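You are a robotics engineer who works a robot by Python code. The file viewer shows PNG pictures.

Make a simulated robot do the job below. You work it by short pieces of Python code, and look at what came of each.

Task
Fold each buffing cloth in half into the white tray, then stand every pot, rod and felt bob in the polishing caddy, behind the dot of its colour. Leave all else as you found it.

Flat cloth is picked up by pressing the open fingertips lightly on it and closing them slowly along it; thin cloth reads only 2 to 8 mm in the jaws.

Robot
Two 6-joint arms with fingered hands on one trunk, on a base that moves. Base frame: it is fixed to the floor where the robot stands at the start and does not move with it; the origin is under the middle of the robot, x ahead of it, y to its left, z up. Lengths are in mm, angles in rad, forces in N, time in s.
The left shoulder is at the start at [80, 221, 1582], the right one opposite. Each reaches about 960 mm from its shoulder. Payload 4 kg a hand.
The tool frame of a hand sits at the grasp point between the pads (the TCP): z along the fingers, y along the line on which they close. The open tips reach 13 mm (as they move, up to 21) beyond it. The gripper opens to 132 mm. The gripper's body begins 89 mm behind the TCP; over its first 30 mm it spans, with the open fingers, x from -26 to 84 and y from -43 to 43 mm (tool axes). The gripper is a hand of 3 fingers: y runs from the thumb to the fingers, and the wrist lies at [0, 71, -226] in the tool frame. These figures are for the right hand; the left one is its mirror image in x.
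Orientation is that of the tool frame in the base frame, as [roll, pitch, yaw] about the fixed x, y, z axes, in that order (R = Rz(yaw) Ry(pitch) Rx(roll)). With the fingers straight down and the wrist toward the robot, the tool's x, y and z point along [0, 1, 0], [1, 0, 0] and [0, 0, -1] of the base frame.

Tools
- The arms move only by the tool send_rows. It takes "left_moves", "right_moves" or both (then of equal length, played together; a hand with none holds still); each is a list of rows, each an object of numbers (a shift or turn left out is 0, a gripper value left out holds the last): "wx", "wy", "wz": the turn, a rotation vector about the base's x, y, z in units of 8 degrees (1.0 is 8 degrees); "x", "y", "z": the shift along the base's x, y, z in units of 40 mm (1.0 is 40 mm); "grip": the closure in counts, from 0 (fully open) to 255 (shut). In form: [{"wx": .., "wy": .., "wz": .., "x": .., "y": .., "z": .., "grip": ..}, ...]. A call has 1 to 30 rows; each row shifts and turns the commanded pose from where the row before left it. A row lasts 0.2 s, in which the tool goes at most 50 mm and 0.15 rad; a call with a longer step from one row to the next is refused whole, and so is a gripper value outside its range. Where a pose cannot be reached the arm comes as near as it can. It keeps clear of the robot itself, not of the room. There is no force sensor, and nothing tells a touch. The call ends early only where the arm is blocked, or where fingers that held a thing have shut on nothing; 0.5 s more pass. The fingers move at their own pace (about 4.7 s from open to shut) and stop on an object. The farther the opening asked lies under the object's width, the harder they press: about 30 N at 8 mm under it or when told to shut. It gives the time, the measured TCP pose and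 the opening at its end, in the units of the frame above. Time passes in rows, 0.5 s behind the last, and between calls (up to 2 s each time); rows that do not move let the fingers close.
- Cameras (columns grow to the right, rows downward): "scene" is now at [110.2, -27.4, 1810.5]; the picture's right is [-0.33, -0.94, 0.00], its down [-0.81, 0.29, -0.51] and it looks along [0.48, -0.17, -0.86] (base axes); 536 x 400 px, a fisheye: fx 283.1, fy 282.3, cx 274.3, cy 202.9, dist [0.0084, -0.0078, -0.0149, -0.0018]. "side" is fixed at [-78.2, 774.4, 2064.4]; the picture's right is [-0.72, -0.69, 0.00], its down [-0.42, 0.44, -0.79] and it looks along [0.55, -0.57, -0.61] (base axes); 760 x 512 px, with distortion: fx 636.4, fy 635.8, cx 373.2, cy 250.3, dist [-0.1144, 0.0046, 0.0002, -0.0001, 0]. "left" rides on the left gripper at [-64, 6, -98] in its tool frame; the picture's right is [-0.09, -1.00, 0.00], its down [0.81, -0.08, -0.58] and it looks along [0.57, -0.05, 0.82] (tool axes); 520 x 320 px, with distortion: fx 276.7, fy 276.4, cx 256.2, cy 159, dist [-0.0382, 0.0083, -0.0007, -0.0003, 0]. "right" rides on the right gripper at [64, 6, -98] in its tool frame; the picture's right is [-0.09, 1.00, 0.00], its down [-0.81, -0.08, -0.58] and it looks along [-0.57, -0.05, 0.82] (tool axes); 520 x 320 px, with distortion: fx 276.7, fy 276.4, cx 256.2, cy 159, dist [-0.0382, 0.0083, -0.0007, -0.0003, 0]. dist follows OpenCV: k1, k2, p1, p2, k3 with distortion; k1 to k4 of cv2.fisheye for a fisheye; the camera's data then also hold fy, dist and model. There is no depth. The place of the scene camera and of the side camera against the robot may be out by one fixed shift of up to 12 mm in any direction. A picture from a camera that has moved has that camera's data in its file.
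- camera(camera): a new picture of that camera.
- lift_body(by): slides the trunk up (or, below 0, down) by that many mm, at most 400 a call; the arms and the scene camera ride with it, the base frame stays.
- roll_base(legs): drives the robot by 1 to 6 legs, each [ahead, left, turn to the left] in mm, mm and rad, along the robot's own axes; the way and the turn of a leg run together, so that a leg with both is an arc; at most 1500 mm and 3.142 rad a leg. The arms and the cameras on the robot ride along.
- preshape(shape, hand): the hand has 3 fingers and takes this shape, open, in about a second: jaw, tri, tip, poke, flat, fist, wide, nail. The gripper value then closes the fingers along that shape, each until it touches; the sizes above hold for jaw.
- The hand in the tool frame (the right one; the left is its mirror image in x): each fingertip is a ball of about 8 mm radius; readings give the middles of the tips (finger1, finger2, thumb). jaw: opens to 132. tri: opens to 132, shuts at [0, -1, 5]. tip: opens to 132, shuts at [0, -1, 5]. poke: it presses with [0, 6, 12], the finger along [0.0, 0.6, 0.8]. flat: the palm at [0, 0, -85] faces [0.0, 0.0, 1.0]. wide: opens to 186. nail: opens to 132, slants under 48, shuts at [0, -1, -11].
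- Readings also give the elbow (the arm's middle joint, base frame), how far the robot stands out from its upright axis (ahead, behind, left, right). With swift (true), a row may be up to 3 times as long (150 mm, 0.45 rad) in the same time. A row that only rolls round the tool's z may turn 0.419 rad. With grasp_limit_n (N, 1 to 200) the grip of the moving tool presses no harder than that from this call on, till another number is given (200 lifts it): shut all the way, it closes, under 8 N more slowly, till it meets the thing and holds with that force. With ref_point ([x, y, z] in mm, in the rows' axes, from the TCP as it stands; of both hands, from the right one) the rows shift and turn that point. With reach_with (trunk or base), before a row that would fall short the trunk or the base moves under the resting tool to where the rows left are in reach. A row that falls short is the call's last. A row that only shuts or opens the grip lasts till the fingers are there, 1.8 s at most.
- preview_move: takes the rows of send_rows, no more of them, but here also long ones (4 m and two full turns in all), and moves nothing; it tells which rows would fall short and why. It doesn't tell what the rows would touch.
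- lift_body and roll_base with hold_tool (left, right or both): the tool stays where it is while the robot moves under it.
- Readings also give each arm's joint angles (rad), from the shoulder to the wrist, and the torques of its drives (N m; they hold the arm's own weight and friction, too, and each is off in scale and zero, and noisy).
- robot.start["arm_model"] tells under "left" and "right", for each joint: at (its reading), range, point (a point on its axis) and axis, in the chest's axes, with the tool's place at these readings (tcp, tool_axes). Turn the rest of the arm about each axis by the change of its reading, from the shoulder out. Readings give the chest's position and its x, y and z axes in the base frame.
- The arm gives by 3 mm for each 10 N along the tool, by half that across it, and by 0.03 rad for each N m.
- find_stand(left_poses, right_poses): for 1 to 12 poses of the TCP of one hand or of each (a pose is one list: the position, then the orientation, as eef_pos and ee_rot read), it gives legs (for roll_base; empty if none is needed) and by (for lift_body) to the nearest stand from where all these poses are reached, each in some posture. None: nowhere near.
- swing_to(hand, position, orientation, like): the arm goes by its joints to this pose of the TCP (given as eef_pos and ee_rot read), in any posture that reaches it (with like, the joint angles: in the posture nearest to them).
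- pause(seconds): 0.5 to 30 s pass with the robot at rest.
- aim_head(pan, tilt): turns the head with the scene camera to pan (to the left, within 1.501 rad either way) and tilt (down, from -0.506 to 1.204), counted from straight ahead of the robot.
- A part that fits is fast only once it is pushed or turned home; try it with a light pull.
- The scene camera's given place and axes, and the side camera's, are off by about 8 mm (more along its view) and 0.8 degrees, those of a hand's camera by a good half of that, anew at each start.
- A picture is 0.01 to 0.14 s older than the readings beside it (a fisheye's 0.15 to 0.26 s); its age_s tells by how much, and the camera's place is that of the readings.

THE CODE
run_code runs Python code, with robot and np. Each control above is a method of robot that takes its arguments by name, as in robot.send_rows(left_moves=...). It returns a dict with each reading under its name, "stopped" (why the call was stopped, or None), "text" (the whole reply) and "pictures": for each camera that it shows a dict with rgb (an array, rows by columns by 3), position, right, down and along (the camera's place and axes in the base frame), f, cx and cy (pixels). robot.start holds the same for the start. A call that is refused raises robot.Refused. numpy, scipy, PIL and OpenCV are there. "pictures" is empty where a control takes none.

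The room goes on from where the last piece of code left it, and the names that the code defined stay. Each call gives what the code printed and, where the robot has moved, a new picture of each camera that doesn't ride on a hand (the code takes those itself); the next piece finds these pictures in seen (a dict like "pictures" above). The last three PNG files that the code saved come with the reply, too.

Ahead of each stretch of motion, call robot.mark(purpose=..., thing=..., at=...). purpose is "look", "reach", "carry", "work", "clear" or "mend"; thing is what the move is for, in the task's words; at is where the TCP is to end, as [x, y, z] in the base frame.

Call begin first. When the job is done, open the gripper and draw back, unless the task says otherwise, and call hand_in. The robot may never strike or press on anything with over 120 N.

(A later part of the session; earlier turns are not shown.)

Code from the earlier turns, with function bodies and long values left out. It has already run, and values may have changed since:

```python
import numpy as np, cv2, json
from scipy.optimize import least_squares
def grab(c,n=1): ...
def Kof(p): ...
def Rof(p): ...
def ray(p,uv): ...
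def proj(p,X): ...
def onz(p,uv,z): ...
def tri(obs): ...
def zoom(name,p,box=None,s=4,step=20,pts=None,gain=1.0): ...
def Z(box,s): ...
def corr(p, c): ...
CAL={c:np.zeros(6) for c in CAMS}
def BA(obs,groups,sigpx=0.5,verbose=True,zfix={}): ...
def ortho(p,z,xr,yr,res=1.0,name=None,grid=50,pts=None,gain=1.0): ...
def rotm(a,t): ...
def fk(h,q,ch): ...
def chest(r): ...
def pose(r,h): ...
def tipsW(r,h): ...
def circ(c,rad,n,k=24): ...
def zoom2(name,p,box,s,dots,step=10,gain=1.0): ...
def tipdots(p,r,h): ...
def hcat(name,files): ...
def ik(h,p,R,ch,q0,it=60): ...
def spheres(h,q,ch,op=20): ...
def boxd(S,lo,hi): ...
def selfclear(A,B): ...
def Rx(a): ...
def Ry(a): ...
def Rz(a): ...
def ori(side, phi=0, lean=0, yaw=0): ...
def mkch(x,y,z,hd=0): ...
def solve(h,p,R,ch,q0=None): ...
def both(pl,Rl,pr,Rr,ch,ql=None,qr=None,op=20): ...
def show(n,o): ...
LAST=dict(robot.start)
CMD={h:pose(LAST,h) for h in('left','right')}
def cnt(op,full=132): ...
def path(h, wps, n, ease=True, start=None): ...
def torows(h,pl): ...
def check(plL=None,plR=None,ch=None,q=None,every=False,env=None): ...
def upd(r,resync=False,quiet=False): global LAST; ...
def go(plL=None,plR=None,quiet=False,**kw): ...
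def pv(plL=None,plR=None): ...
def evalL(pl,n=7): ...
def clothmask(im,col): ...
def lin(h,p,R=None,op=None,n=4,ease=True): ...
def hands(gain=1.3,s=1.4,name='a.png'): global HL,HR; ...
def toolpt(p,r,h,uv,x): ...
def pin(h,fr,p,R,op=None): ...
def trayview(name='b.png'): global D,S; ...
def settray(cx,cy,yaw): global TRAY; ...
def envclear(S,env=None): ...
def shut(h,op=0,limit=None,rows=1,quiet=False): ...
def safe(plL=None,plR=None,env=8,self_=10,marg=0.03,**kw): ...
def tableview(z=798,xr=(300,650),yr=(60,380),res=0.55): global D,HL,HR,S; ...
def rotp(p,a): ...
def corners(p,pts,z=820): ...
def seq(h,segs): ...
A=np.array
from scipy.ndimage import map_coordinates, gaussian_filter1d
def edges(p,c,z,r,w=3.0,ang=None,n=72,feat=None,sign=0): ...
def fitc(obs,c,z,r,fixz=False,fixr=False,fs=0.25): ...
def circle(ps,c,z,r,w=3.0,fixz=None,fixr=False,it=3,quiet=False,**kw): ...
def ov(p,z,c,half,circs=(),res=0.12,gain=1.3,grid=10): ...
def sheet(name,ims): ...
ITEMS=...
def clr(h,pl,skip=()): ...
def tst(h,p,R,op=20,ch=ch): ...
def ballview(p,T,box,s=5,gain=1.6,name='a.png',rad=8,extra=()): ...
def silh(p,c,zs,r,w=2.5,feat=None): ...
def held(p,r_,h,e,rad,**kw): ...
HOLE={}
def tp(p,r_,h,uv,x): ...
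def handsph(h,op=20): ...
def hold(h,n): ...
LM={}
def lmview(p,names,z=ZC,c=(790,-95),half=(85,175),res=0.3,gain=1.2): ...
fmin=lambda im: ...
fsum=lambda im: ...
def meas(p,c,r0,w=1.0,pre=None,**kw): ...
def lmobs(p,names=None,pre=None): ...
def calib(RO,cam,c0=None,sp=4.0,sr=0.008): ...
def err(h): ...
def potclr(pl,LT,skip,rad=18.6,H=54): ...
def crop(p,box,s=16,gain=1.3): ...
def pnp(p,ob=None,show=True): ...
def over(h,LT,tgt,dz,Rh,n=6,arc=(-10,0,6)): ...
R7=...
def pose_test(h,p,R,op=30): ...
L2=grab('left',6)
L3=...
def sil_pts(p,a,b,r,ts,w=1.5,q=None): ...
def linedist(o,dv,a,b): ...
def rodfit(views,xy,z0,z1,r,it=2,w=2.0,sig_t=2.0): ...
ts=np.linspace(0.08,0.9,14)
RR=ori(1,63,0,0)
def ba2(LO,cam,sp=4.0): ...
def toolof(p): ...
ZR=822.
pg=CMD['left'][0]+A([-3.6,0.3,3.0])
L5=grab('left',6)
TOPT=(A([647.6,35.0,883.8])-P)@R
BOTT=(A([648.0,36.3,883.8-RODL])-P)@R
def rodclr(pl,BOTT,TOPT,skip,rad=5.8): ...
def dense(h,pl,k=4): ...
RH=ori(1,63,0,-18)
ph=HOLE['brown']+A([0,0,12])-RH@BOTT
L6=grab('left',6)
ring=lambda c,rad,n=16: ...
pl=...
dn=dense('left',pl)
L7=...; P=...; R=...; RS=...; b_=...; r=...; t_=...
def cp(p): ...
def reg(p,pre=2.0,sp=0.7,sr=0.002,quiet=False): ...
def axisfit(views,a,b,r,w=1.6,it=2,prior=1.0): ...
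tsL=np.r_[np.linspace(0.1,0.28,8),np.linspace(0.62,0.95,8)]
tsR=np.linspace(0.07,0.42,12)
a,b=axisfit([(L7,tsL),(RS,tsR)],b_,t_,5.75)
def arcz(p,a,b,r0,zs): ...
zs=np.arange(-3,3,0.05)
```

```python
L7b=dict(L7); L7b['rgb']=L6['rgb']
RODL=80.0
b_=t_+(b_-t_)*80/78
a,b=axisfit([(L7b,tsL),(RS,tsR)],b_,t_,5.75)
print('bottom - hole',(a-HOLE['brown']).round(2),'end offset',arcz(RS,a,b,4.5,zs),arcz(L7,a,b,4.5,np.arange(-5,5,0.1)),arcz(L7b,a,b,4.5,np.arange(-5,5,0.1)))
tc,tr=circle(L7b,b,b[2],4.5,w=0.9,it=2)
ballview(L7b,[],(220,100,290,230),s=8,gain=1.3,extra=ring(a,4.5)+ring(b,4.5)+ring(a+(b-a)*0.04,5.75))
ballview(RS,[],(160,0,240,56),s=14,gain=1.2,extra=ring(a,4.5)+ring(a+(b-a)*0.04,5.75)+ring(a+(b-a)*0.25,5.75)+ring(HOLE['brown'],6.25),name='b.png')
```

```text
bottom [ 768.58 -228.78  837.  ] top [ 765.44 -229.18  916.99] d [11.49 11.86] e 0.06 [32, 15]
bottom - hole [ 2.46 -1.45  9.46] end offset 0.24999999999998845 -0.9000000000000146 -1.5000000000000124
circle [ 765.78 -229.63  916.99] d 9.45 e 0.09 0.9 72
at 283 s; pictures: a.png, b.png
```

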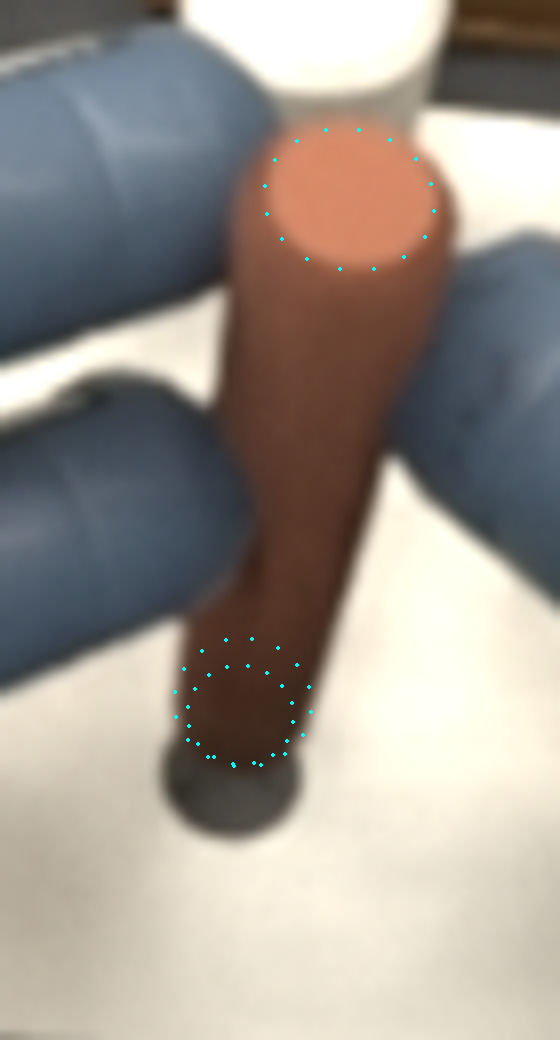

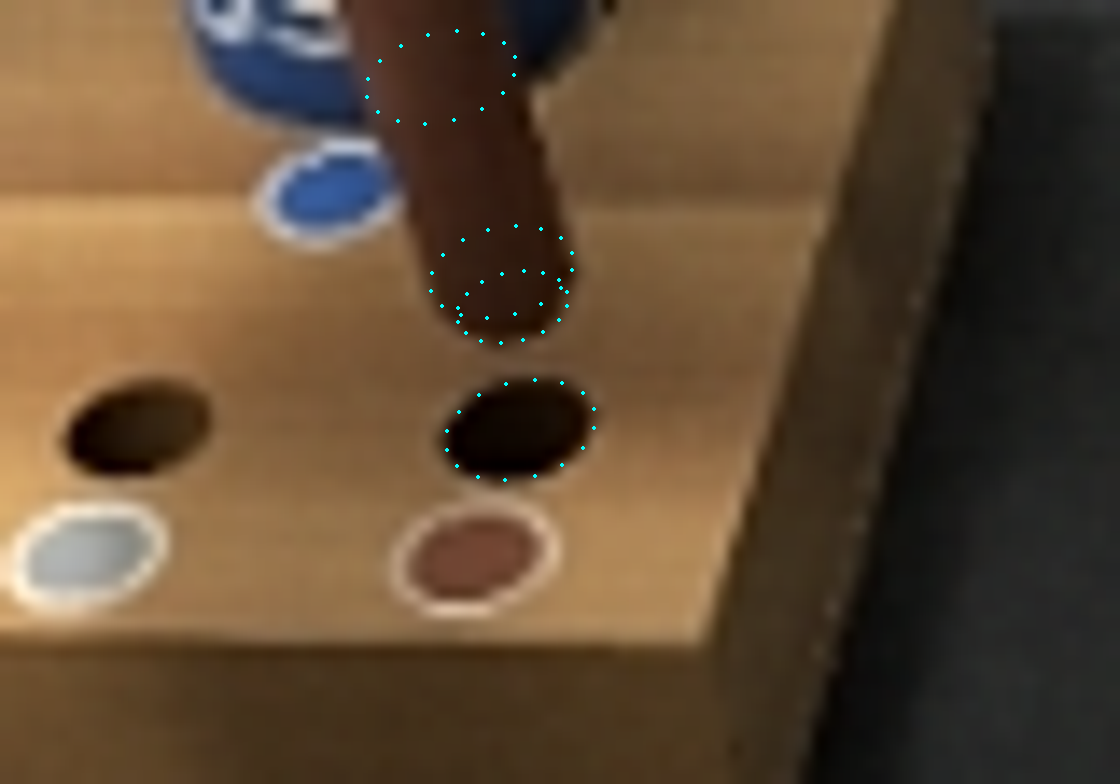

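```python
from scipy.spatial.transform import Rotation as Ro
def align(h,a,b,hole,dz,k=1.0):
    """commanded pose that stands the held axis a->b upright with a at hole+dz"""
    ax=(b-a)/np.linalg.norm(b-a); w=np.cross(ax,[0,0,1.]); w=w/max(np.linalg.norm(w),1e-9)*np.arcsin(np.linalg.norm(w))*k
    dR=Ro.from_rotvec(w).as_matrix(); P,R=pose(LAST,h)
    Pn=hole+A([0,0,dz])+dR@(P-a)
    print('tilt',np.degrees(w).round(2),'move',(Pn-P).round(2))
    return CMD[h][0]+(Pn-P),dR@CMD[h][1]
def inhand(p,X):
    P,R=pose(LAST,'left'); return (X-p['adj'][:3]-P)@R
a=HOLE['brown']+A([2.0,-1.35,9.46]); b=A([765.7,-229.4,917.0])
BOTT=inhand(L7,a); TOPT=inhand(L7,b)
p1,R1_=align('left',a,b,HOLE['brown'],3.0)
r=go(seq('left',[([(1,p1,R1_,0)],3)]),None)
def look(hole,rod=5.75,rend=4.5,box=(160,0,240,56),tsL=tsL,tsR=tsR,bg=None):
    global LA,RA
    LA=grab('left',6); RA=grab('right',8); reg(LA); reg(RA)
    P,R=pose(LAST,'left'); ak=P+R@BOTT+LA['adj'][:3]; bk=P+R@TOPT+LA['adj'][:3]
    print('kinematic bottom - hole',(ak-hole).round(2),'top - hole',(bk-hole).round(2))
    Lb=dict(LA)
    if bg is not None: Lb['rgb']=bg['rgb']
    a,b=axisfit([(Lb,tsL),(RA,tsR)],ak,bk,rod,prior=0.4)
    print('fit bottom - hole',(a-hole).round(2),'top - hole',(b-hole).round(2))
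    uv=np.asarray(proj(cp(RA),hole[None])).reshape(2); u,v=int(uv[0]),int(uv[1])
    i1=ballview(LA,[],(220,100,290,230),s=6,gain=1.6,extra=ring(a,rend)+ring(b,rend)+ring(hole,rod+0.5),name=None)
    i2=ballview(RA,[],(max(u-25,0),0,u+25,v+18),s=14,gain=1.2,extra=ring(a,rend)+ring(a+(b-a)*0.25,rod)+ring(hole,rod+0.5),name=None)
    sheet('a.png',[i1,i2]); return a,b,ak,bk
a,b,ak,bk=look(HOLE['brown'],bg=L6)
```

```text
tilt [-0.51  1.74  0.  ] move [-0.03  1.93 -6.33]
left [ 761.9 -225.8  896.3] err [ 0.6 -0.3  0.2] [-0.1  0.2  0. ] open 9.8 [[-11.9, 11.0, 4.5], [12.4, 11.3, 5.6], [-0.6, -11.8, 3.0]]
right [ 558.9 -324.3  925.8] err [-1.1  0.7  0.8] [ 0.2 -0.1  0. ] open 59.5 [[12.0, 37.6, 5.4], [-11.9, 37.2, 5.7], [0.4, -39.1, 4.0]]
t 284.7 stopped None chest [55.4, 31.1, 1328.6] base [52.1, 35.3, 0.002]
left noise 2.0678958402174312
right noise 5.177015925922078
reg left ['hpurple', 'dpurple', 'dgrey', 'dbrown'] [-0.4   0.22  0.28] [-0.05 -0.02  0.06] rms px 0.11
reg right ['hwhite', 'hblack', 'hpink', 'dpink', 'hteal', 'hgrey', 'dgrey'] [ 0.01  0.97 -0.45] [-0.05  0.01  0.13] rms px 0.14
kinematic bottom - hole [-0.61 -0.05  3.52] top - hole [-0.46  0.3  83.56]
bottom [ 765.9  -227.68  831.06] top [ 765.5  -227.07  911.1 ] d [11.47 11.77] e 0.06 [32, 21]
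fit bottom - hole [-0.23 -0.35  3.52] top - hole [-0.63  0.26 83.56]
at 285 s; pictures: scene, side, a.png
```

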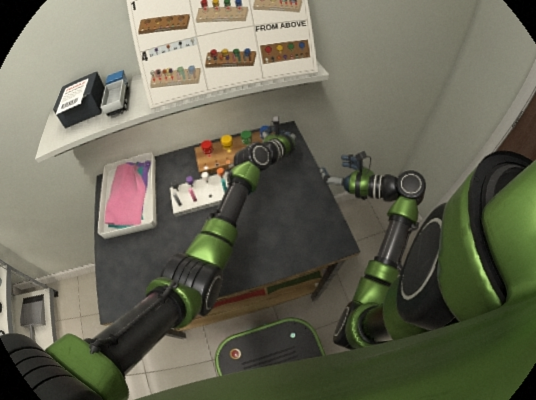

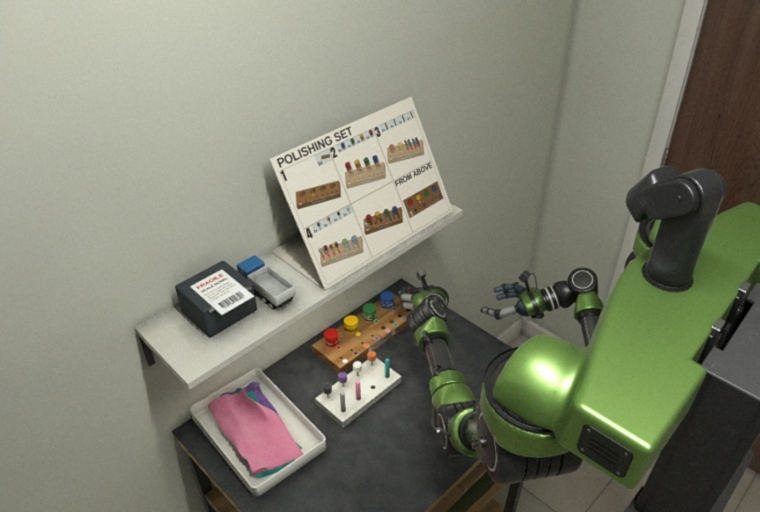

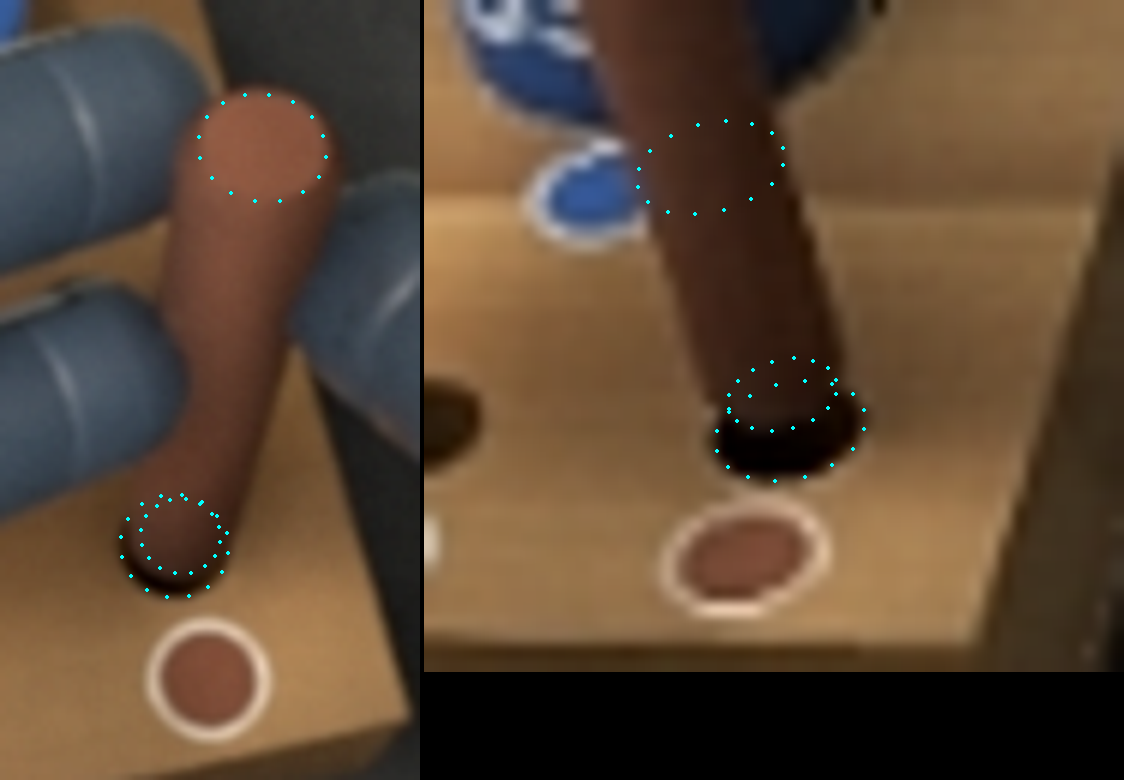

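```python
def patchshift(p,q,box=(240,105,290,150)):
    a=np.asarray(p['rgb'],np.float32).mean(2); b=np.asarray(q['rgb'],np.float32).mean(2)
def topnow(p,rad=4.6):
    P,R=pose(LAST,'left'); e=P+R@TOPT; t=dict(p); t.pop('adj',None)
    c,rr=circle(t,e,e[2],rad,w=1.0,it=2,quiet=True,fixr=True); return ((c-e)[:2]).round(2)
t0=topnow(LA); e0=err('left')
p1,R1_=CMD['left']; dxy=A([0.4,0.2,0])
r=go(seq('left',[([(0.25,p1+dxy+A([0,0,-1.5]),R1_,0),(1,p1+dxy+A([0,0,-11]),R1_,0)],4,False)]),None)
LB=grab('left',4); RB=grab('right',4)
print('top in hand',t0,topnow(LB),'err',e0.round(1),err('left').round(1),r['left_joint torques'])
sheet('a.png',[ballview(LB,[],(220,100,290,230),s=6,gain=1.6,name=None),ballview(RB,[],(172,0,222,48),s=14,gain=1.2,name=None)])
```

```text
left [ 762.1 -224.5  885.3] err [0.4 0.8 0.2] [-0.1  0.2  0. ] open 9.8 [[-11.9, 11.0, 4.5], [12.1, 11.8, 3.3], [-0.6, -11.8, 3.0]]
right [ 558.9 -324.3  925.8] err [-1.1  0.7  0.8] [ 0.2 -0.1  0. ] open 59.5 [[12.0, 37.6, 5.4], [-11.9, 37.2, 5.7], [0.4, -39.1, 4.0]]
t 285.9 stopped None chest [55.4, 31.1, 1328.7] base [52.1, 35.3, 0.002]
left noise 3.24982198348093
right noise 5.522831122131897
top in hand [ 0.12 -0.27] [ 0.23 -0.03] err [ 0.6 -0.3  0.2] [0.4 0.8 0.2] [-0.14, 23.88, -1.04, 8.22, 0.25, 0.64, -0.15]
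Traceback (most recent call last):
  File "code167", line 11, in <module>
    sheet('a.png',[ballview(LB,[],(220,100,290,230),s=6,gain=1.6,name=None),ballview(RB,[],(172,0,222,48),s=14,gain=1.2,name=None)])
                   ~~~~~~~~^^^^^^^^^^^^^^^^^^^^^^^^^^^^^^^^^^^^^^^^^^^^^^^^
  File "code119", line 13, in ballview
    uv=np.asarray(proj(q,A(P))).reshape(-1,2)
                  ~~~~^^^^^^^^
  File "code2", line 25, in proj
    return uv.reshape(-1,2)
           ^^^^^^^^^^
AttributeError: 'NoneType' object has no attribute 'reshape'
at 286 s; pictures: scene, side
```

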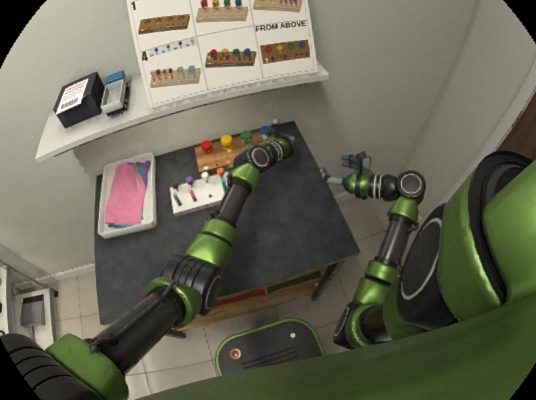

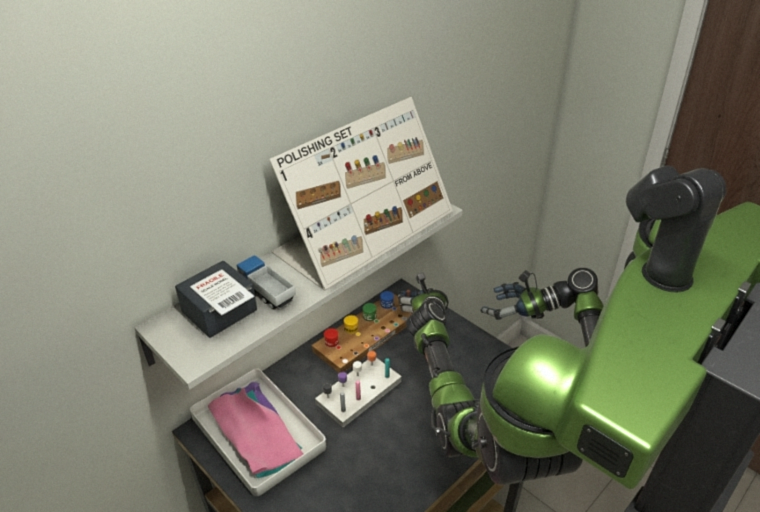

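```python
p1,R1_=CMD['left']
r=go(seq('left',[([(1,p1+A([0,-0.7,-11.5]),R1_,0)],3)]),None)
LB=grab('left',4); RB=grab('right',4)
print('top in hand',t0,topnow(LB),'err',e0.round(1),err('left').round(1),r['left_joint torques'])
sheet('a.png',[crop(LB,(220,100,290,230),s=6,gain=1.6),crop(RB,(172,0,222,48),s=14,gain=1.2)])
```

```text
left [ 762.3 -225.6  873.7] err [0.6 0.4 0.1] [-0.1  0.2  0. ] open 9.8 [[-11.9, 11.0, 4.5], [12.1, 11.8, 3.3], [-0.6, -11.8, 3.0]]
right [ 558.9 -324.3  925.8] err [-1.1  0.7  0.8] [ 0.2 -0.1  0. ] open 59.5 [[12.0, 37.6, 5.4], [-11.9, 37.2, 5.7], [0.4, -39.1, 4.0]]
t 286.9 stopped None chest [55.4, 31.1, 1328.7] base [52.1, 35.3, 0.002]
left noise 3.3959980117066118
right noise 3.6973681698324534
top in hand [ 0.12 -0.27] [ 0.32 -0.27] err [ 0.6 -0.3  0.2] [0.6 0.4 0.1] [-0.38, 25.25, -1.1, 8.7, 0.24, 0.59, -0.14]
at 287 s; pictures: scene, side, a.png
```

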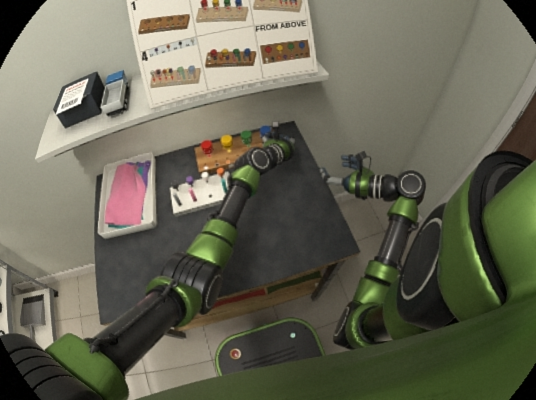

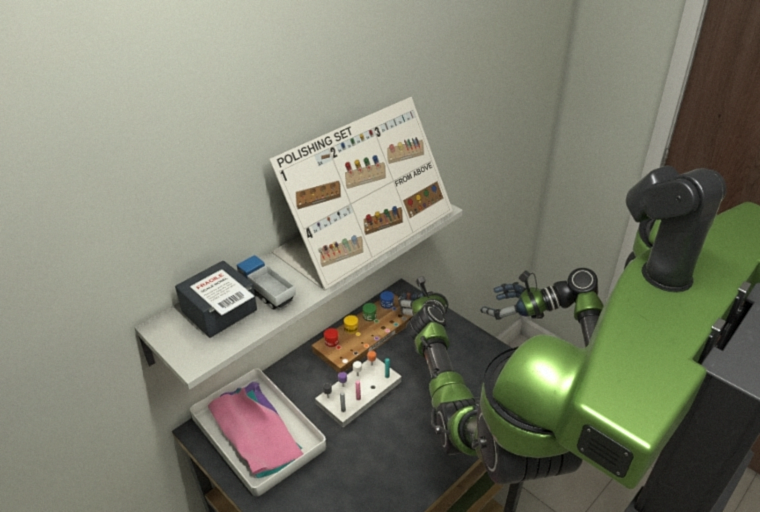

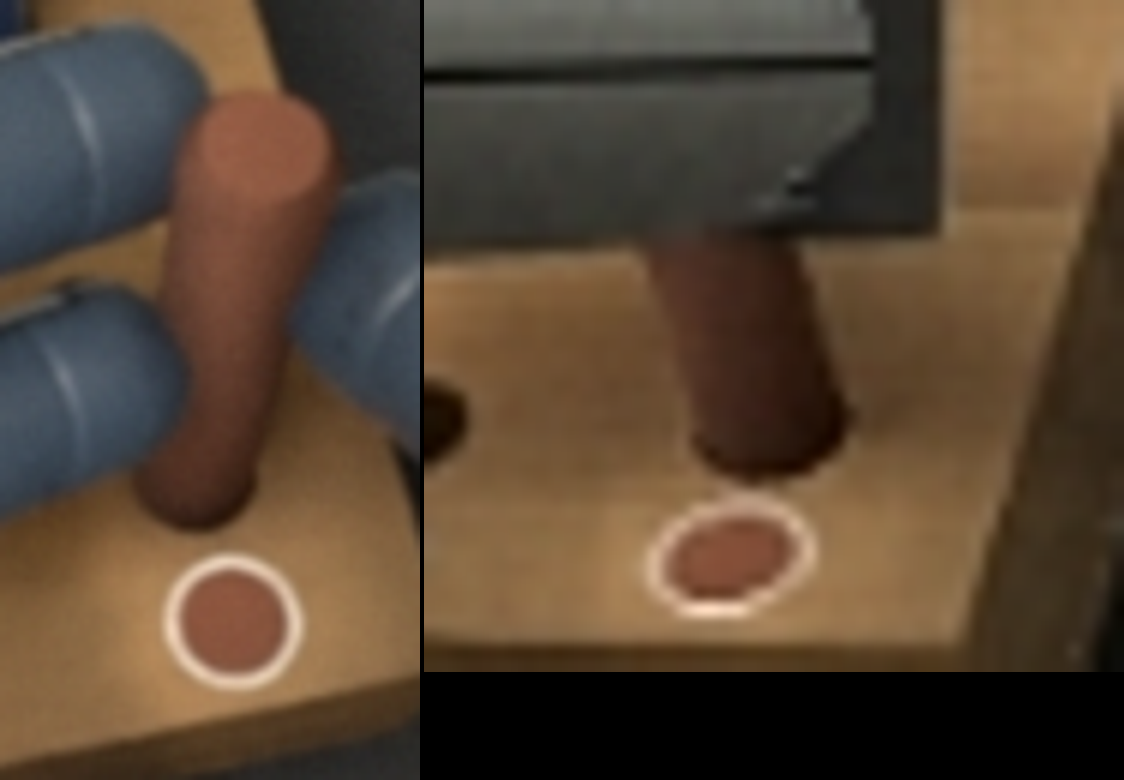

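```python
ITEMS['rbrown']=[766.1,-227.3,5.8,888]
ITEMS['rgrey']=[650.8,135.75,5.8,884]; ITEMS['rpink']=[649.4,85.75,5.8,884]; ITEMS['rteal']=[646.3,-14.0,5.8,884]
def to_rod(nm,mid,n=19,op=20):
    p1,R1_=CMD['left']; back=-R1_[:,2]
    want=A([ITEMS['r'+nm][0]-4.3,ITEMS['r'+nm][1]-0.3,868.7]); pg=want-A([0.5,0.5,-0.3])
    wps=[(0.17,p1+back*24+A([0,0,4]),R1_,op+1)]+mid+[(0.84,pg+A([-25,0,17]),RR,23),(1,pg,RR,op)]
    return seq('left',[([(1,p1,R1_,op-1)],1,False),(wps,n)]),pg
robot.mark(purpose="reach",thing="grey rod",at=[646,135,869])
pl,pg=to_rod('grey',[(0.4,A([690,-100,922]),ori(1,63,0,-9),24),(0.66,A([622,85,920]),RR,24)],n=22)
dn=dense('left',pl); print(clr('left',dn[4:],[]),clr('left',dn,['rgrey','rbrown']))
if safe(pl,None):
    r=go(pl,None)
    L4=grab('left',6); RA=grab('right',4)
    a,b,rr=rodfit([(L2,ts),(L4,ts)],ITEMS['rgrey'],ZR,882,5.75)
    P,R=pose(r,'left'); print('rod - TCP',(b-P).round(2))
    sheet('a.png',[ballview(L4,tipsW(r,'left'),(180,80,350,230),s=4,gain=1.2,extra=ring(a,5.75)+ring(b+A([0,0,1.8]),4.5),name=None),crop(RA,(100,0,240,60),s=6,gain=1.2)])
```

```text
(2.8, 'rbrown', 'sph', 6, 'row', 7) (9.2, 'rpink', 'sph', 14, 'row', 91)
{'eL': (24, 'caddy', 'row', 0), 'eR': (126, 'tab', 'row', 0), 'self': (80, 18, 12, 'row', 5), 'mL': (0.5, 'row', 14), 'mR': (0.23, 'row', 0), 'dq': (0.15, 8)} steps [(50, 0.038)]
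left [646.3 135.7 869. ] err [0.3 0.8 0. ] [-0.1  0.   0.1] open 19.5 [[-12.6, 18.3, 5.7], [12.1, 19.3, 5.3], [0.0, -19.8, 3.9]]
right [ 558.8 -323.7  926. ] err [-1.2  1.3  1. ] [ 0.1 -0.1 -0. ] open 59.5 [[12.0, 37.6, 5.4], [-11.9, 37.2, 5.7], [0.4, -39.1, 4.0]]
t 293.5 stopped None chest [54.3, 32.3, 1328.7] base [52.1, 35.3, 0.002]
left noise 2.3937151784966435
right noise 3.7317258718524404
axis [650.5  136.08 822.  ] [650.47 135.95 882.  ] d 11.58 e 0.03 58
rod - TCP [ 4.17  0.25 13.  ]
at 293 s; pictures: scene, side, a.png
```

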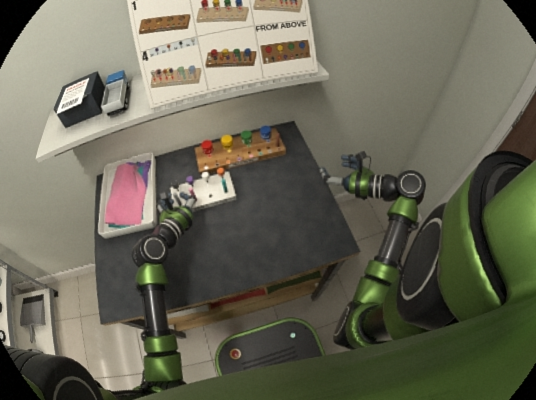

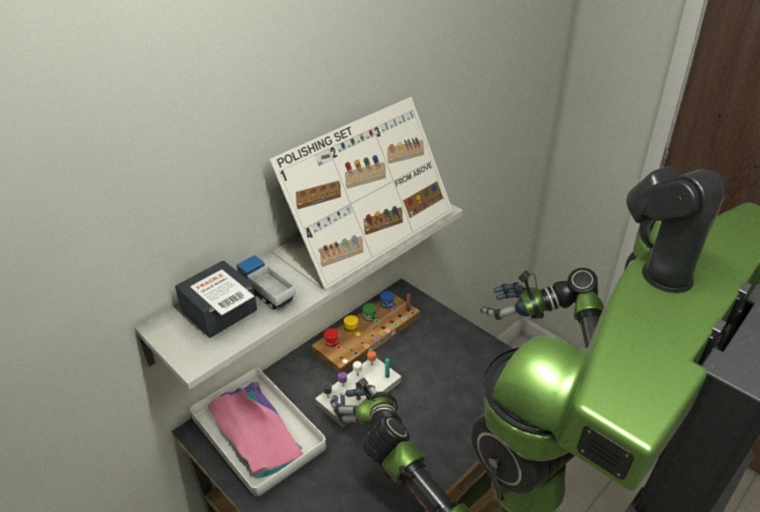

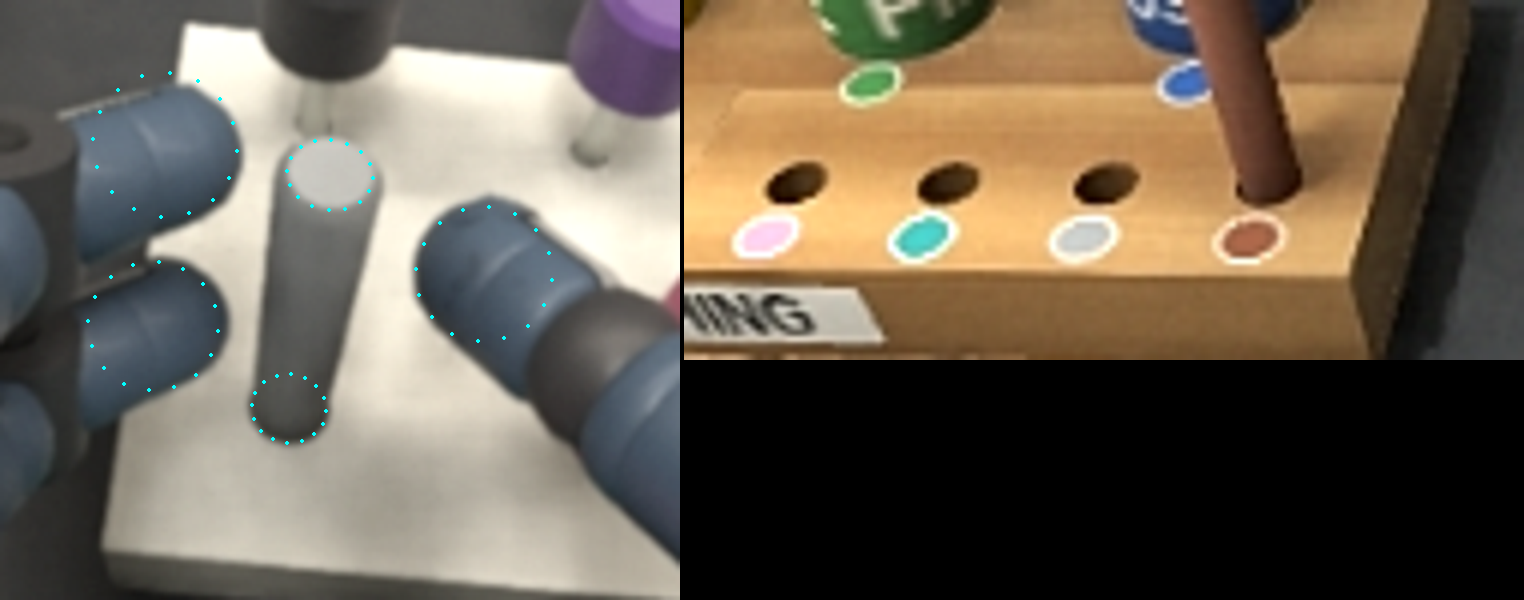

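```python
def take_rod(nm,a,b):
    global BG,BOTT,TOPT,pgrab
    pg=CMD['left'][0].copy(); pgrab=pg
    r=go([(pg,RR,13),(pg,RR,0)],None,grasp_limit_n=10,quiet=True)
    P,R=pose(r,'left'); L5=grab('left',4)
    tc,_=circle(L5,b,883.8,4.6,w=1.6,it=3,fixr=True); print('opening',r['left_opening'],'top moved',(tc-b)[:2].round(2))
    if not 7.5<r['left_opening']<13 or np.linalg.norm((tc-b)[:2])>2.5: return False
    TOPT=(tc-P)@R; BOTT=(A([a[0],a[1],803.8])+(a-tc)*[0.3,0.3,0]+A([0.9,0,0])-P)@R
    robot.mark(purpose="carry",thing=nm+" rod",at=(HOLE[nm]+A([-4,1,47])).round(0).tolist())
    r=go(seq('left',[([(1,pg+A([0,0,28]),RR,0)],4)]),None)
    BG=grab('left',6); P,R=pose(r,'left'); t_=P+R@TOPT; b_=P+R@BOTT
    tc,_=circle(BG,t_,t_[2],4.6,w=1.2,it=2,fixr=True)
    a2,b2=axisfit([(BG,tsL)],b_,tc,5.75,prior=0.15); print('vs guess',(a2-b_).round(2),(b2-t_).round(2),'end',arcz(BG,a2,b2,4.5,np.arange(-5,5,0.1)))
    BOTT=(a2-P)@R; TOPT=(b2-P)@R
    ballview(BG,[],(200,90,310,230),s=6,gain=1.2,extra=ring(a2,4.5)+ring(b2,4.5))
    return True
def hover_pose(hole,yaw,h=7):
    R=ori(1,63,0,yaw); ax=R@(TOPT-BOTT); ax/=np.linalg.norm(ax); w=np.cross(ax,[0,0,1.]); R=Ro.from_rotvec(w).as_matrix()@R
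    return hole+A([0,0,h])-R@BOTT-A([0.6,0.0,0]),R
print('old in-hand',BOTT.round(2),TOPT.round(2))
ok=take_rod('grey',a,b); print(ok,BOTT.round(2),TOPT.round(2))
ph,RH=hover_pose(HOLE['grey'],-18)
pl=seq('left',[([(0.1,pgrab+A([12,-10,50]),RR,0),(0.22,A([668,85,922]),RR,0),(0.45,A([669,-17,922]),ori(1,63,0,-6),0),(0.85,ph+A([-14,34,14]),ori(1,62,0,-16),0),(1,ph,RH,0)],17)])
dn=dense('left',pl); print(clr('left',dn,['rgrey']),rodclr(dn,BOTT,TOPT,['rgrey']),safe(pl,None))
```

```text
old in-hand [55.43  0.9  35.21] [-14.85  -0.4   -3.08]
left noise 4.6585055447979995
circle [650.36 135.78 883.8 ] d 9.2 e 0.01 0.88 72
opening 8.5 top moved [-0.11 -0.17]
left [645.8 136.  896.1] err [-0.2  1.1 -0.9] [-0.1  0.   0.1] open 8.5 [[-12.6, 11.9, 4.6], [12.2, 11.6, 4.7], [-0.3, -11.4, 2.5]]
right [ 558.8 -323.8  926. ] err [-1.2  1.2  1. ] [ 0.1 -0.1 -0. ] open 59.5 [[12.0, 37.6, 5.4], [-11.9, 37.2, 5.7], [0.4, -39.1, 4.0]]
t 296.3 stopped None chest [54.4, 32.2, 1328.6] base [52.1, 35.3, 0.002]
left noise 2.7479609915919094
circle [650.06 136.39 911.3 ] d 9.2 e 0.09 0.86 72
bottom [653.04 135.96 831.3 ] top [650.05 136.44 911.3 ] d [11.68] e 0.05 [32]
vs guess [ 1.89 -0.71  0.  ] [-0.01  0.16  0.  ] end -4.200000000000003
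True [5.443e+01 5.000e-02 3.590e+01] [-15.47   0.4   -3.12]
{'eL': (50, 'caddy', 'row', 16), 'eR': (126, 'tab', 'row', 0), 'self': (114, 18, 12, 'row', 16), 'mL': (0.56, 'row', 1), 'mR': (0.23, 'row', 0), 'dq': (0.11, 11)} steps [(33, 0.033)]
(13.6, 'rbrown', 'sph', 12, 'row', 67) (6.5, 'caddy', 67) True
at 296 s; pictures: scene, side, a.png
```

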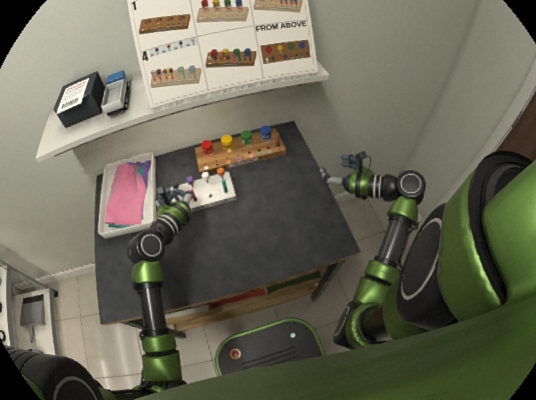

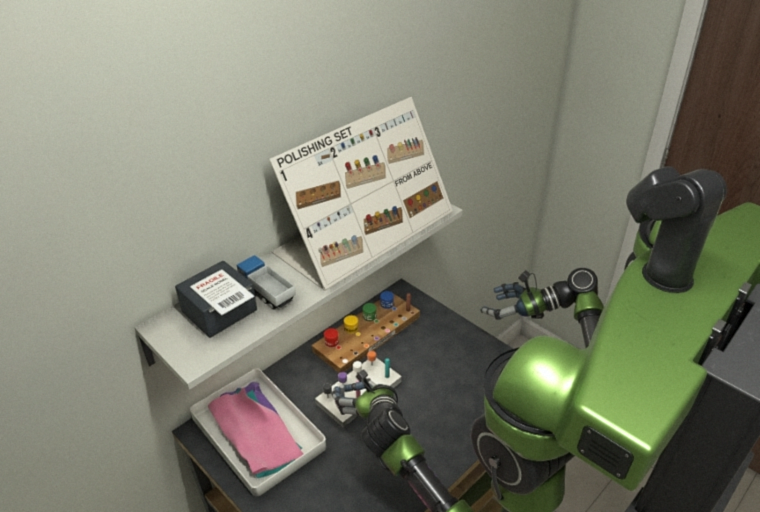

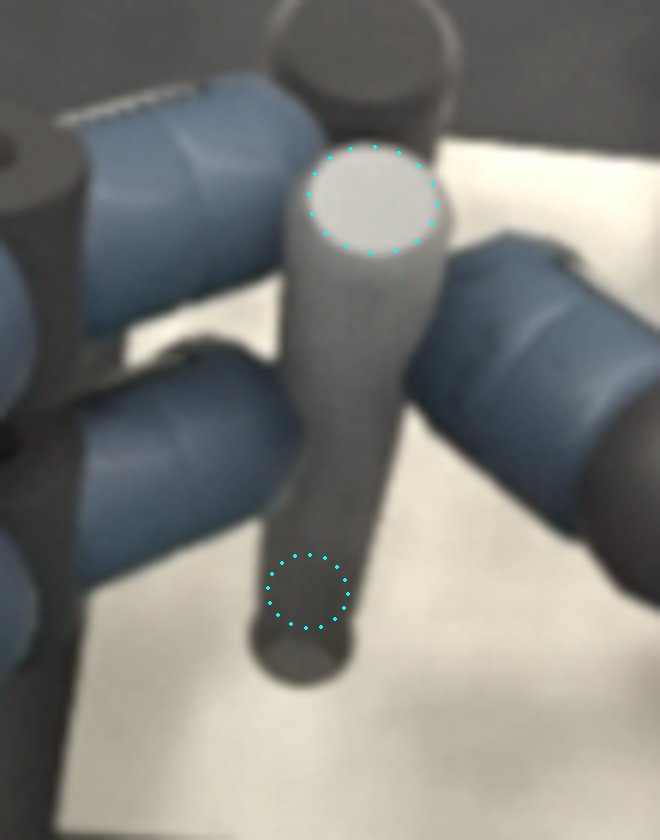

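```python
P,R=pose(LAST,'left'); BOTT=BOTT+A([-1.5,0.15,0])@R
ph,RH=hover_pose(HOLE['grey'],-18)
pl=seq('left',[([(0.1,pgrab+A([12,-10,50]),RR,0),(0.22,A([668,85,922]),RR,0),(0.45,A([669,-17,922]),ori(1,63,0,-6),0),(0.85,ph+A([-14,34,14]),ori(1,62,0,-16),0),(1,ph,RH,0)],17)])
if safe(pl,None):
    r=go(pl,None)
    a,b,ak,bk=look(HOLE['grey'],bg=BG)
    print('end',arcz(RA,a,b,4.5,zs),arcz(LA,a,b,4.5,np.arange(-5,5,0.1)))
```

```text
{'eL': (50, 'caddy', 'row', 16), 'eR': (126, 'tab', 'row', 0), 'self': (114, 18, 12, 'row', 16), 'mL': (0.56, 'row', 1), 'mR': (0.23, 'row', 0), 'dq': (0.11, 11)} steps [(33, 0.033)]
left [ 762.1 -193.   898.7] err [ 0.1  0.3 -0.7] [-0.1 -0.1 -0.2] open 8.5 [[-12.6, 11.9, 4.6], [12.2, 11.6, 4.7], [-0.3, -11.4, 2.5]]
right [ 558.8 -324.2  925.8] err [-1.2  0.8  0.8] [ 0.2 -0.1  0. ] open 59.5 [[12.0, 37.6, 5.4], [-11.9, 37.2, 5.7], [0.4, -39.1, 4.0]]
t 300.4 stopped None chest [55.3, 31.2, 1328.6] base [52.1, 35.3, 0.002]
left noise 2.037366362073511
right noise 3.8086839865846356
reg left ['horange', 'dorange', 'dteal', 'dgrey', 'dbrown', 'dyellowW'] [-0.4   0.24  0.12] [-0.07  0.    0.11] rms px 0.12
reg right ['horange', 'dorange', 'hpurple', 'dpurple', 'hpink', 'dpink', 'hteal', 'hgrey', 'dgrey', 'dbrown', 'dyellowW'] [-0.24  0.35 -0.17] [-0.06 -0.01  0.05] rms px 0.11
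kinematic bottom - hole [-0.82  0.42  6.4 ] top - hole [-0.92  0.52 86.41]
bottom [ 766.92 -194.29  833.93] top [ 766.   -193.88  913.95] d [11.59 11.43] e 0.07 [32, 19]
fit bottom - hole [-0.1   0.04  6.4 ] top - hole [-1.02  0.46 86.41]
end 0.1499999999999888 -3.4000000000000057
at 300 s; pictures: scene, side, a.png
```

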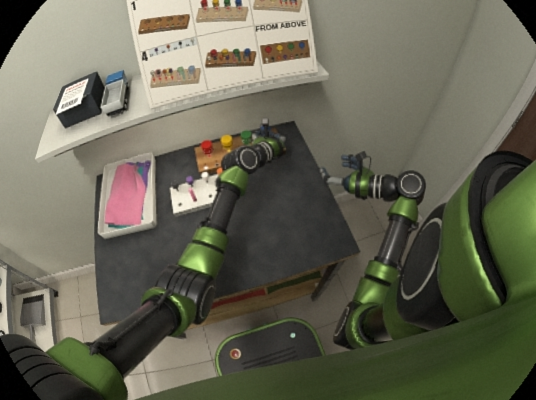

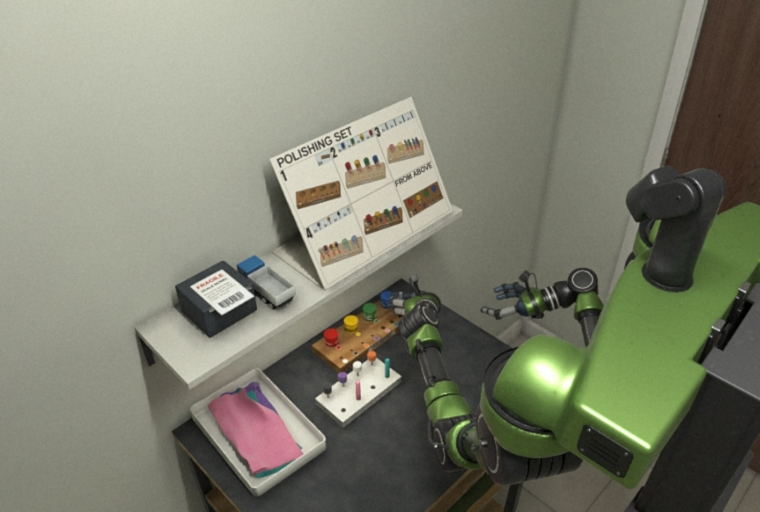

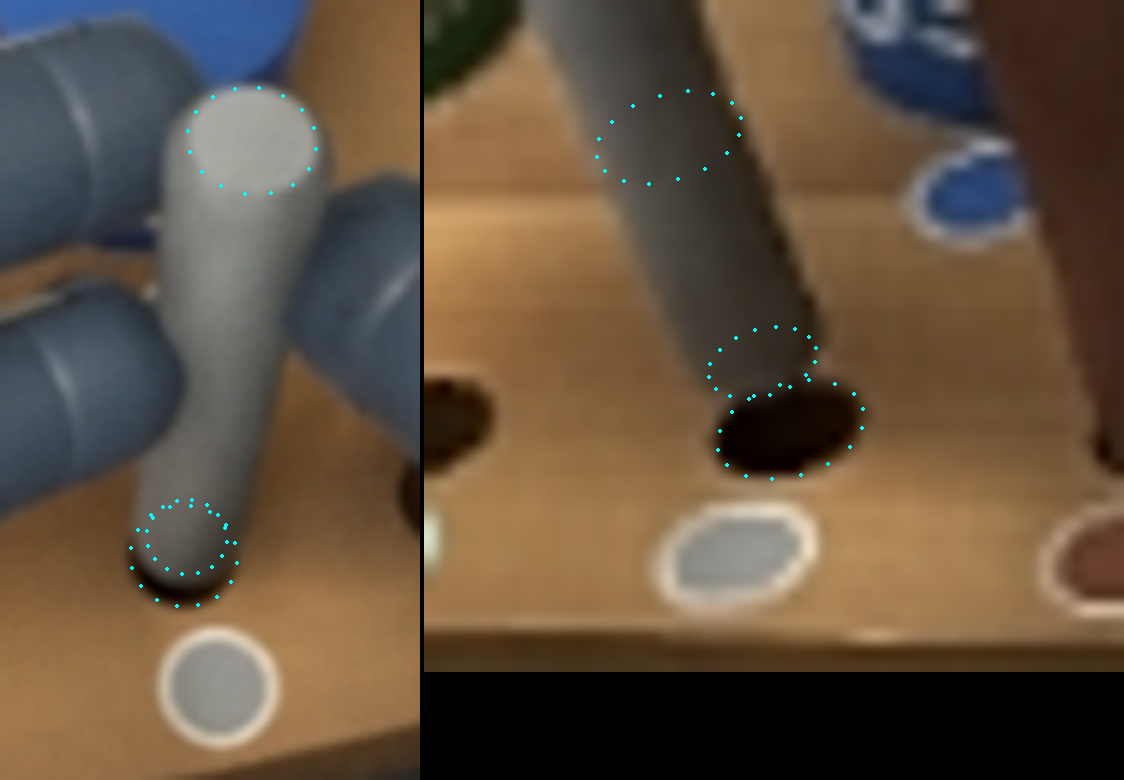

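```python
def insert(dxy,h,first=7.5,total=18.5,rad=4.6):
    t0=topnow(LA,rad); e0=err('left'); p1,R1_=CMD['left']; dxy=A([dxy[0],dxy[1],0])
    n=5 if h>5 else 4
    r=go(seq('left',[([(0.3,p1+dxy+A([0,0,-(h-2.5)]),R1_,0),(1,p1+dxy+A([0,0,-h-first]),R1_,0)],n,False)]),None,quiet=True)
    LB=grab('left',4); t1=topnow(LB,rad); e1=err('left'); print('top in hand',t0,t1,'err',e0.round(1),e1.round(1),r['left_joint torques'])
    if np.linalg.norm(t1-t0)>0.6 or e1[2]-e0[2]>1.1 or r['stopped']:
        RB=grab('right',4); sheet('a.png',[crop(LB,(200,90,310,230),s=6,gain=1.6),crop(RB,(0,0,240,60),s=5,gain=1.2)]); return False
    p1=CMD['left'][0]; back=np.clip(e0-e1,-0.8,0.8)*[0.7,0.7,0]
    r=go(seq('left',[([(1,p1+back+A([0,0,-(total-first)]),R1_,0)],3)]),None)
    LB=grab('left',4); RB=grab('right',4); t2=topnow(LB,rad); e2=err('left'); print('top in hand',t2,'err',e2.round(1),r['left_joint torques'])
    sheet('a.png',[crop(LB,(200,90,310,230),s=5,gain=1.6),crop(RB,(0,0,240,60),s=4,gain=1.2)])
    return np.linalg.norm(t2-t0)<1.0 and e2[2]-e0[2]<1.5
p1,R1_=CMD['left']
print(clr('left',[(p1+A([0,0,-25]),R1_,19)],['rgrey']),clr('left',[(p1+A([0,0,-25]),R1_,10)],['rgrey']))
print(insert((0.7,-0.3),6.4))
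```

```text
(3.1, 'rbrown', 'sph', 12, 'row', 0) (6.8, 'rbrown', 'sph', 12, 'row', 0)
left noise 2.584115932351464
top in hand [ 0.13 -0.08] [-0.16 -0.28] err [ 0.1  0.3 -0.7] [ 0.3  0.5 -0.6] [-0.01, 22.9, -1.06, 8.93, 0.32, 0.53, -0.15]
left [ 762.9 -192.6  874.1] err [ 0.3  1.1 -0.4] [-0.1 -0.1 -0.2] open 8.8 [[-12.6, 11.9, 4.6], [10.8, 11.0, 4.3], [-0.3, -11.4, 2.5]]
right [ 558.9 -324.3  925.8] err [-1.1  0.7  0.8] [ 0.2 -0.1  0. ] open 59.5 [[12.0, 37.6, 5.4], [-11.9, 37.2, 5.7], [0.4, -39.1, 4.0]]
t 303.8 stopped None chest [55.4, 31.2, 1328.6] base [52.1, 35.3, 0.002]
left noise 2.298394112962249
right noise 4.083995503329374
top in hand [-0.17 -0.42] err [ 0.3  1.1 -0.4] [0.47, 23.37, -0.64, 8.48, 0.36, 0.4, -0.18]
True
at 304 s; pictures: scene, side, a.png
```

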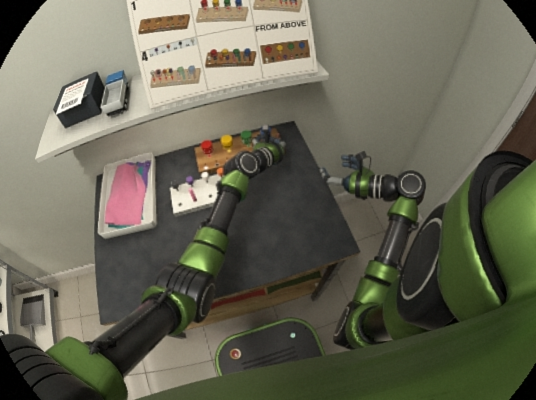

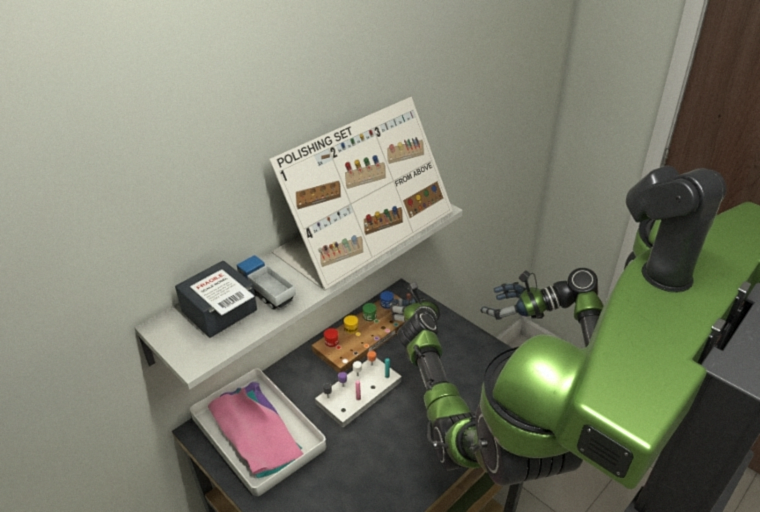

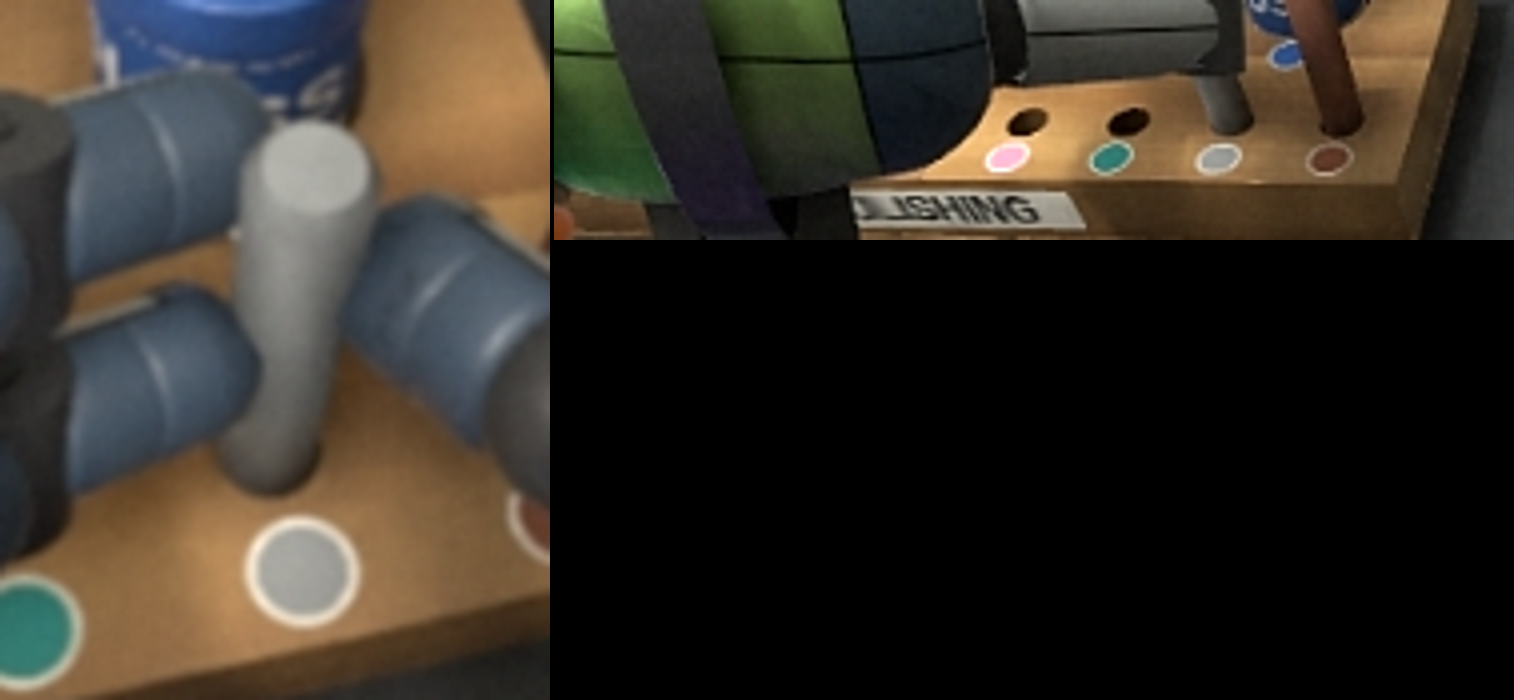

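```python
ITEMS['rgrey']=[767.0,-194.3,5.8,888]
a,b,rr=rodfit([(L2,np.linspace(0.08,0.5,8)),(L3,np.linspace(0.35,0.9,8)),(L6,np.linspace(0.03,0.12,3)),(R7 if False else L5,np.linspace(0.6,0.9,6))],(646.3,-14),ZR,882,5.75)
ITEMS['rteal']=[b[0],b[1],5.8,884]
def to_rod(nm,mid,n=19,op=20,o1=18):
    p1,R1_=CMD['left']; back=-R1_[:,2]
    want=A([ITEMS['r'+nm][0]-4.3,ITEMS['r'+nm][1]-0.3,868.7]); pg=want-A([0.3,0.6,0])
    wps=[(0.22,p1+back*26+A([0,0,3]),R1_,o1)]+mid+[(0.8,pg+A([-25,0,17]),RR,23),(1,pg,RR,op)]
    return seq('left',[([(1,p1,R1_,o1)],1,False),(wps,n)]),pg
robot.mark(purpose="reach",thing="teal rod",at=[642,-14,869])
pl,pg=to_rod('teal',[(0.52,A([655,-105,900]),ori(1,63,0,-7),22)],n=16)
dn=dense('left',pl); print(clr('left',dn[4:],[]),clr('left',dn,['rgrey','rteal']))
if safe(pl,None):
    r=go(pl,None)
    L4=grab('left',6); RA=grab('right',4)
    a,b,rr=rodfit([(L2,np.linspace(0.08,0.5,8)),(L3,np.linspace(0.35,0.9,8)),(L4,ts)],ITEMS['rteal'],ZR,882,5.75)
    P,R=pose(r,'left'); print('rod - TCP',(b-P).round(2))
    sheet('a.png',[ballview(L4,tipsW(r,'left'),(180,80,350,230),s=4,gain=1.2,extra=ring(a,5.75)+ring(b+A([0,0,1.8]),4.5),name=None),crop(RA,(100,0,240,60),s=6,gain=1.2)])
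```

```text
axis [646.49 -13.25 822.  ] [646.37 -13.81 882.  ] d 11.56 e 0.1 52
(1.6, 'rgrey', 'sph', 6, 'row', 6) (2.9, 'rbrown', 'sph', 12, 'row', 0)
{'eL': (25, 'caddy', 'row', 0), 'eR': (126, 'tab', 'row', 0), 'self': (102, 18, 12, 'row', 5), 'mL': (0.69, 'row', 12), 'mR': (0.23, 'row', 0), 'dq': (0.14, 7)} steps [(36, 0.05)]
left [642.4 -13.6 868.6] err [ 0.6  1.1 -0.1] [-0.1  0.2 -0.2] open 20.8 [[-11.9, 17.6, 4.4], [12.2, 17.5, 5.0], [0.8, -20.7, 4.3]]
right [ 558.8 -324.   925.9] err [-1.2  1.   0.9] [ 0.1 -0.1 -0. ] open 59.5 [[12.0, 37.6, 5.4], [-11.9, 37.2, 5.7], [0.4, -39.1, 4.0]]
t 308.9 stopped None chest [54.5, 31.9, 1328.7] base [52.1, 35.3, 0.002]
left noise 2.077699795013938
right noise 5.894339883057066
axis [646.61 -13.85 822.  ] [646.95 -14.01 882.  ] d 11.59 e 0.04 62
rod - TCP [ 4.55 -0.41 13.4 ]
at 309 s; pictures: scene, side, a.png
```

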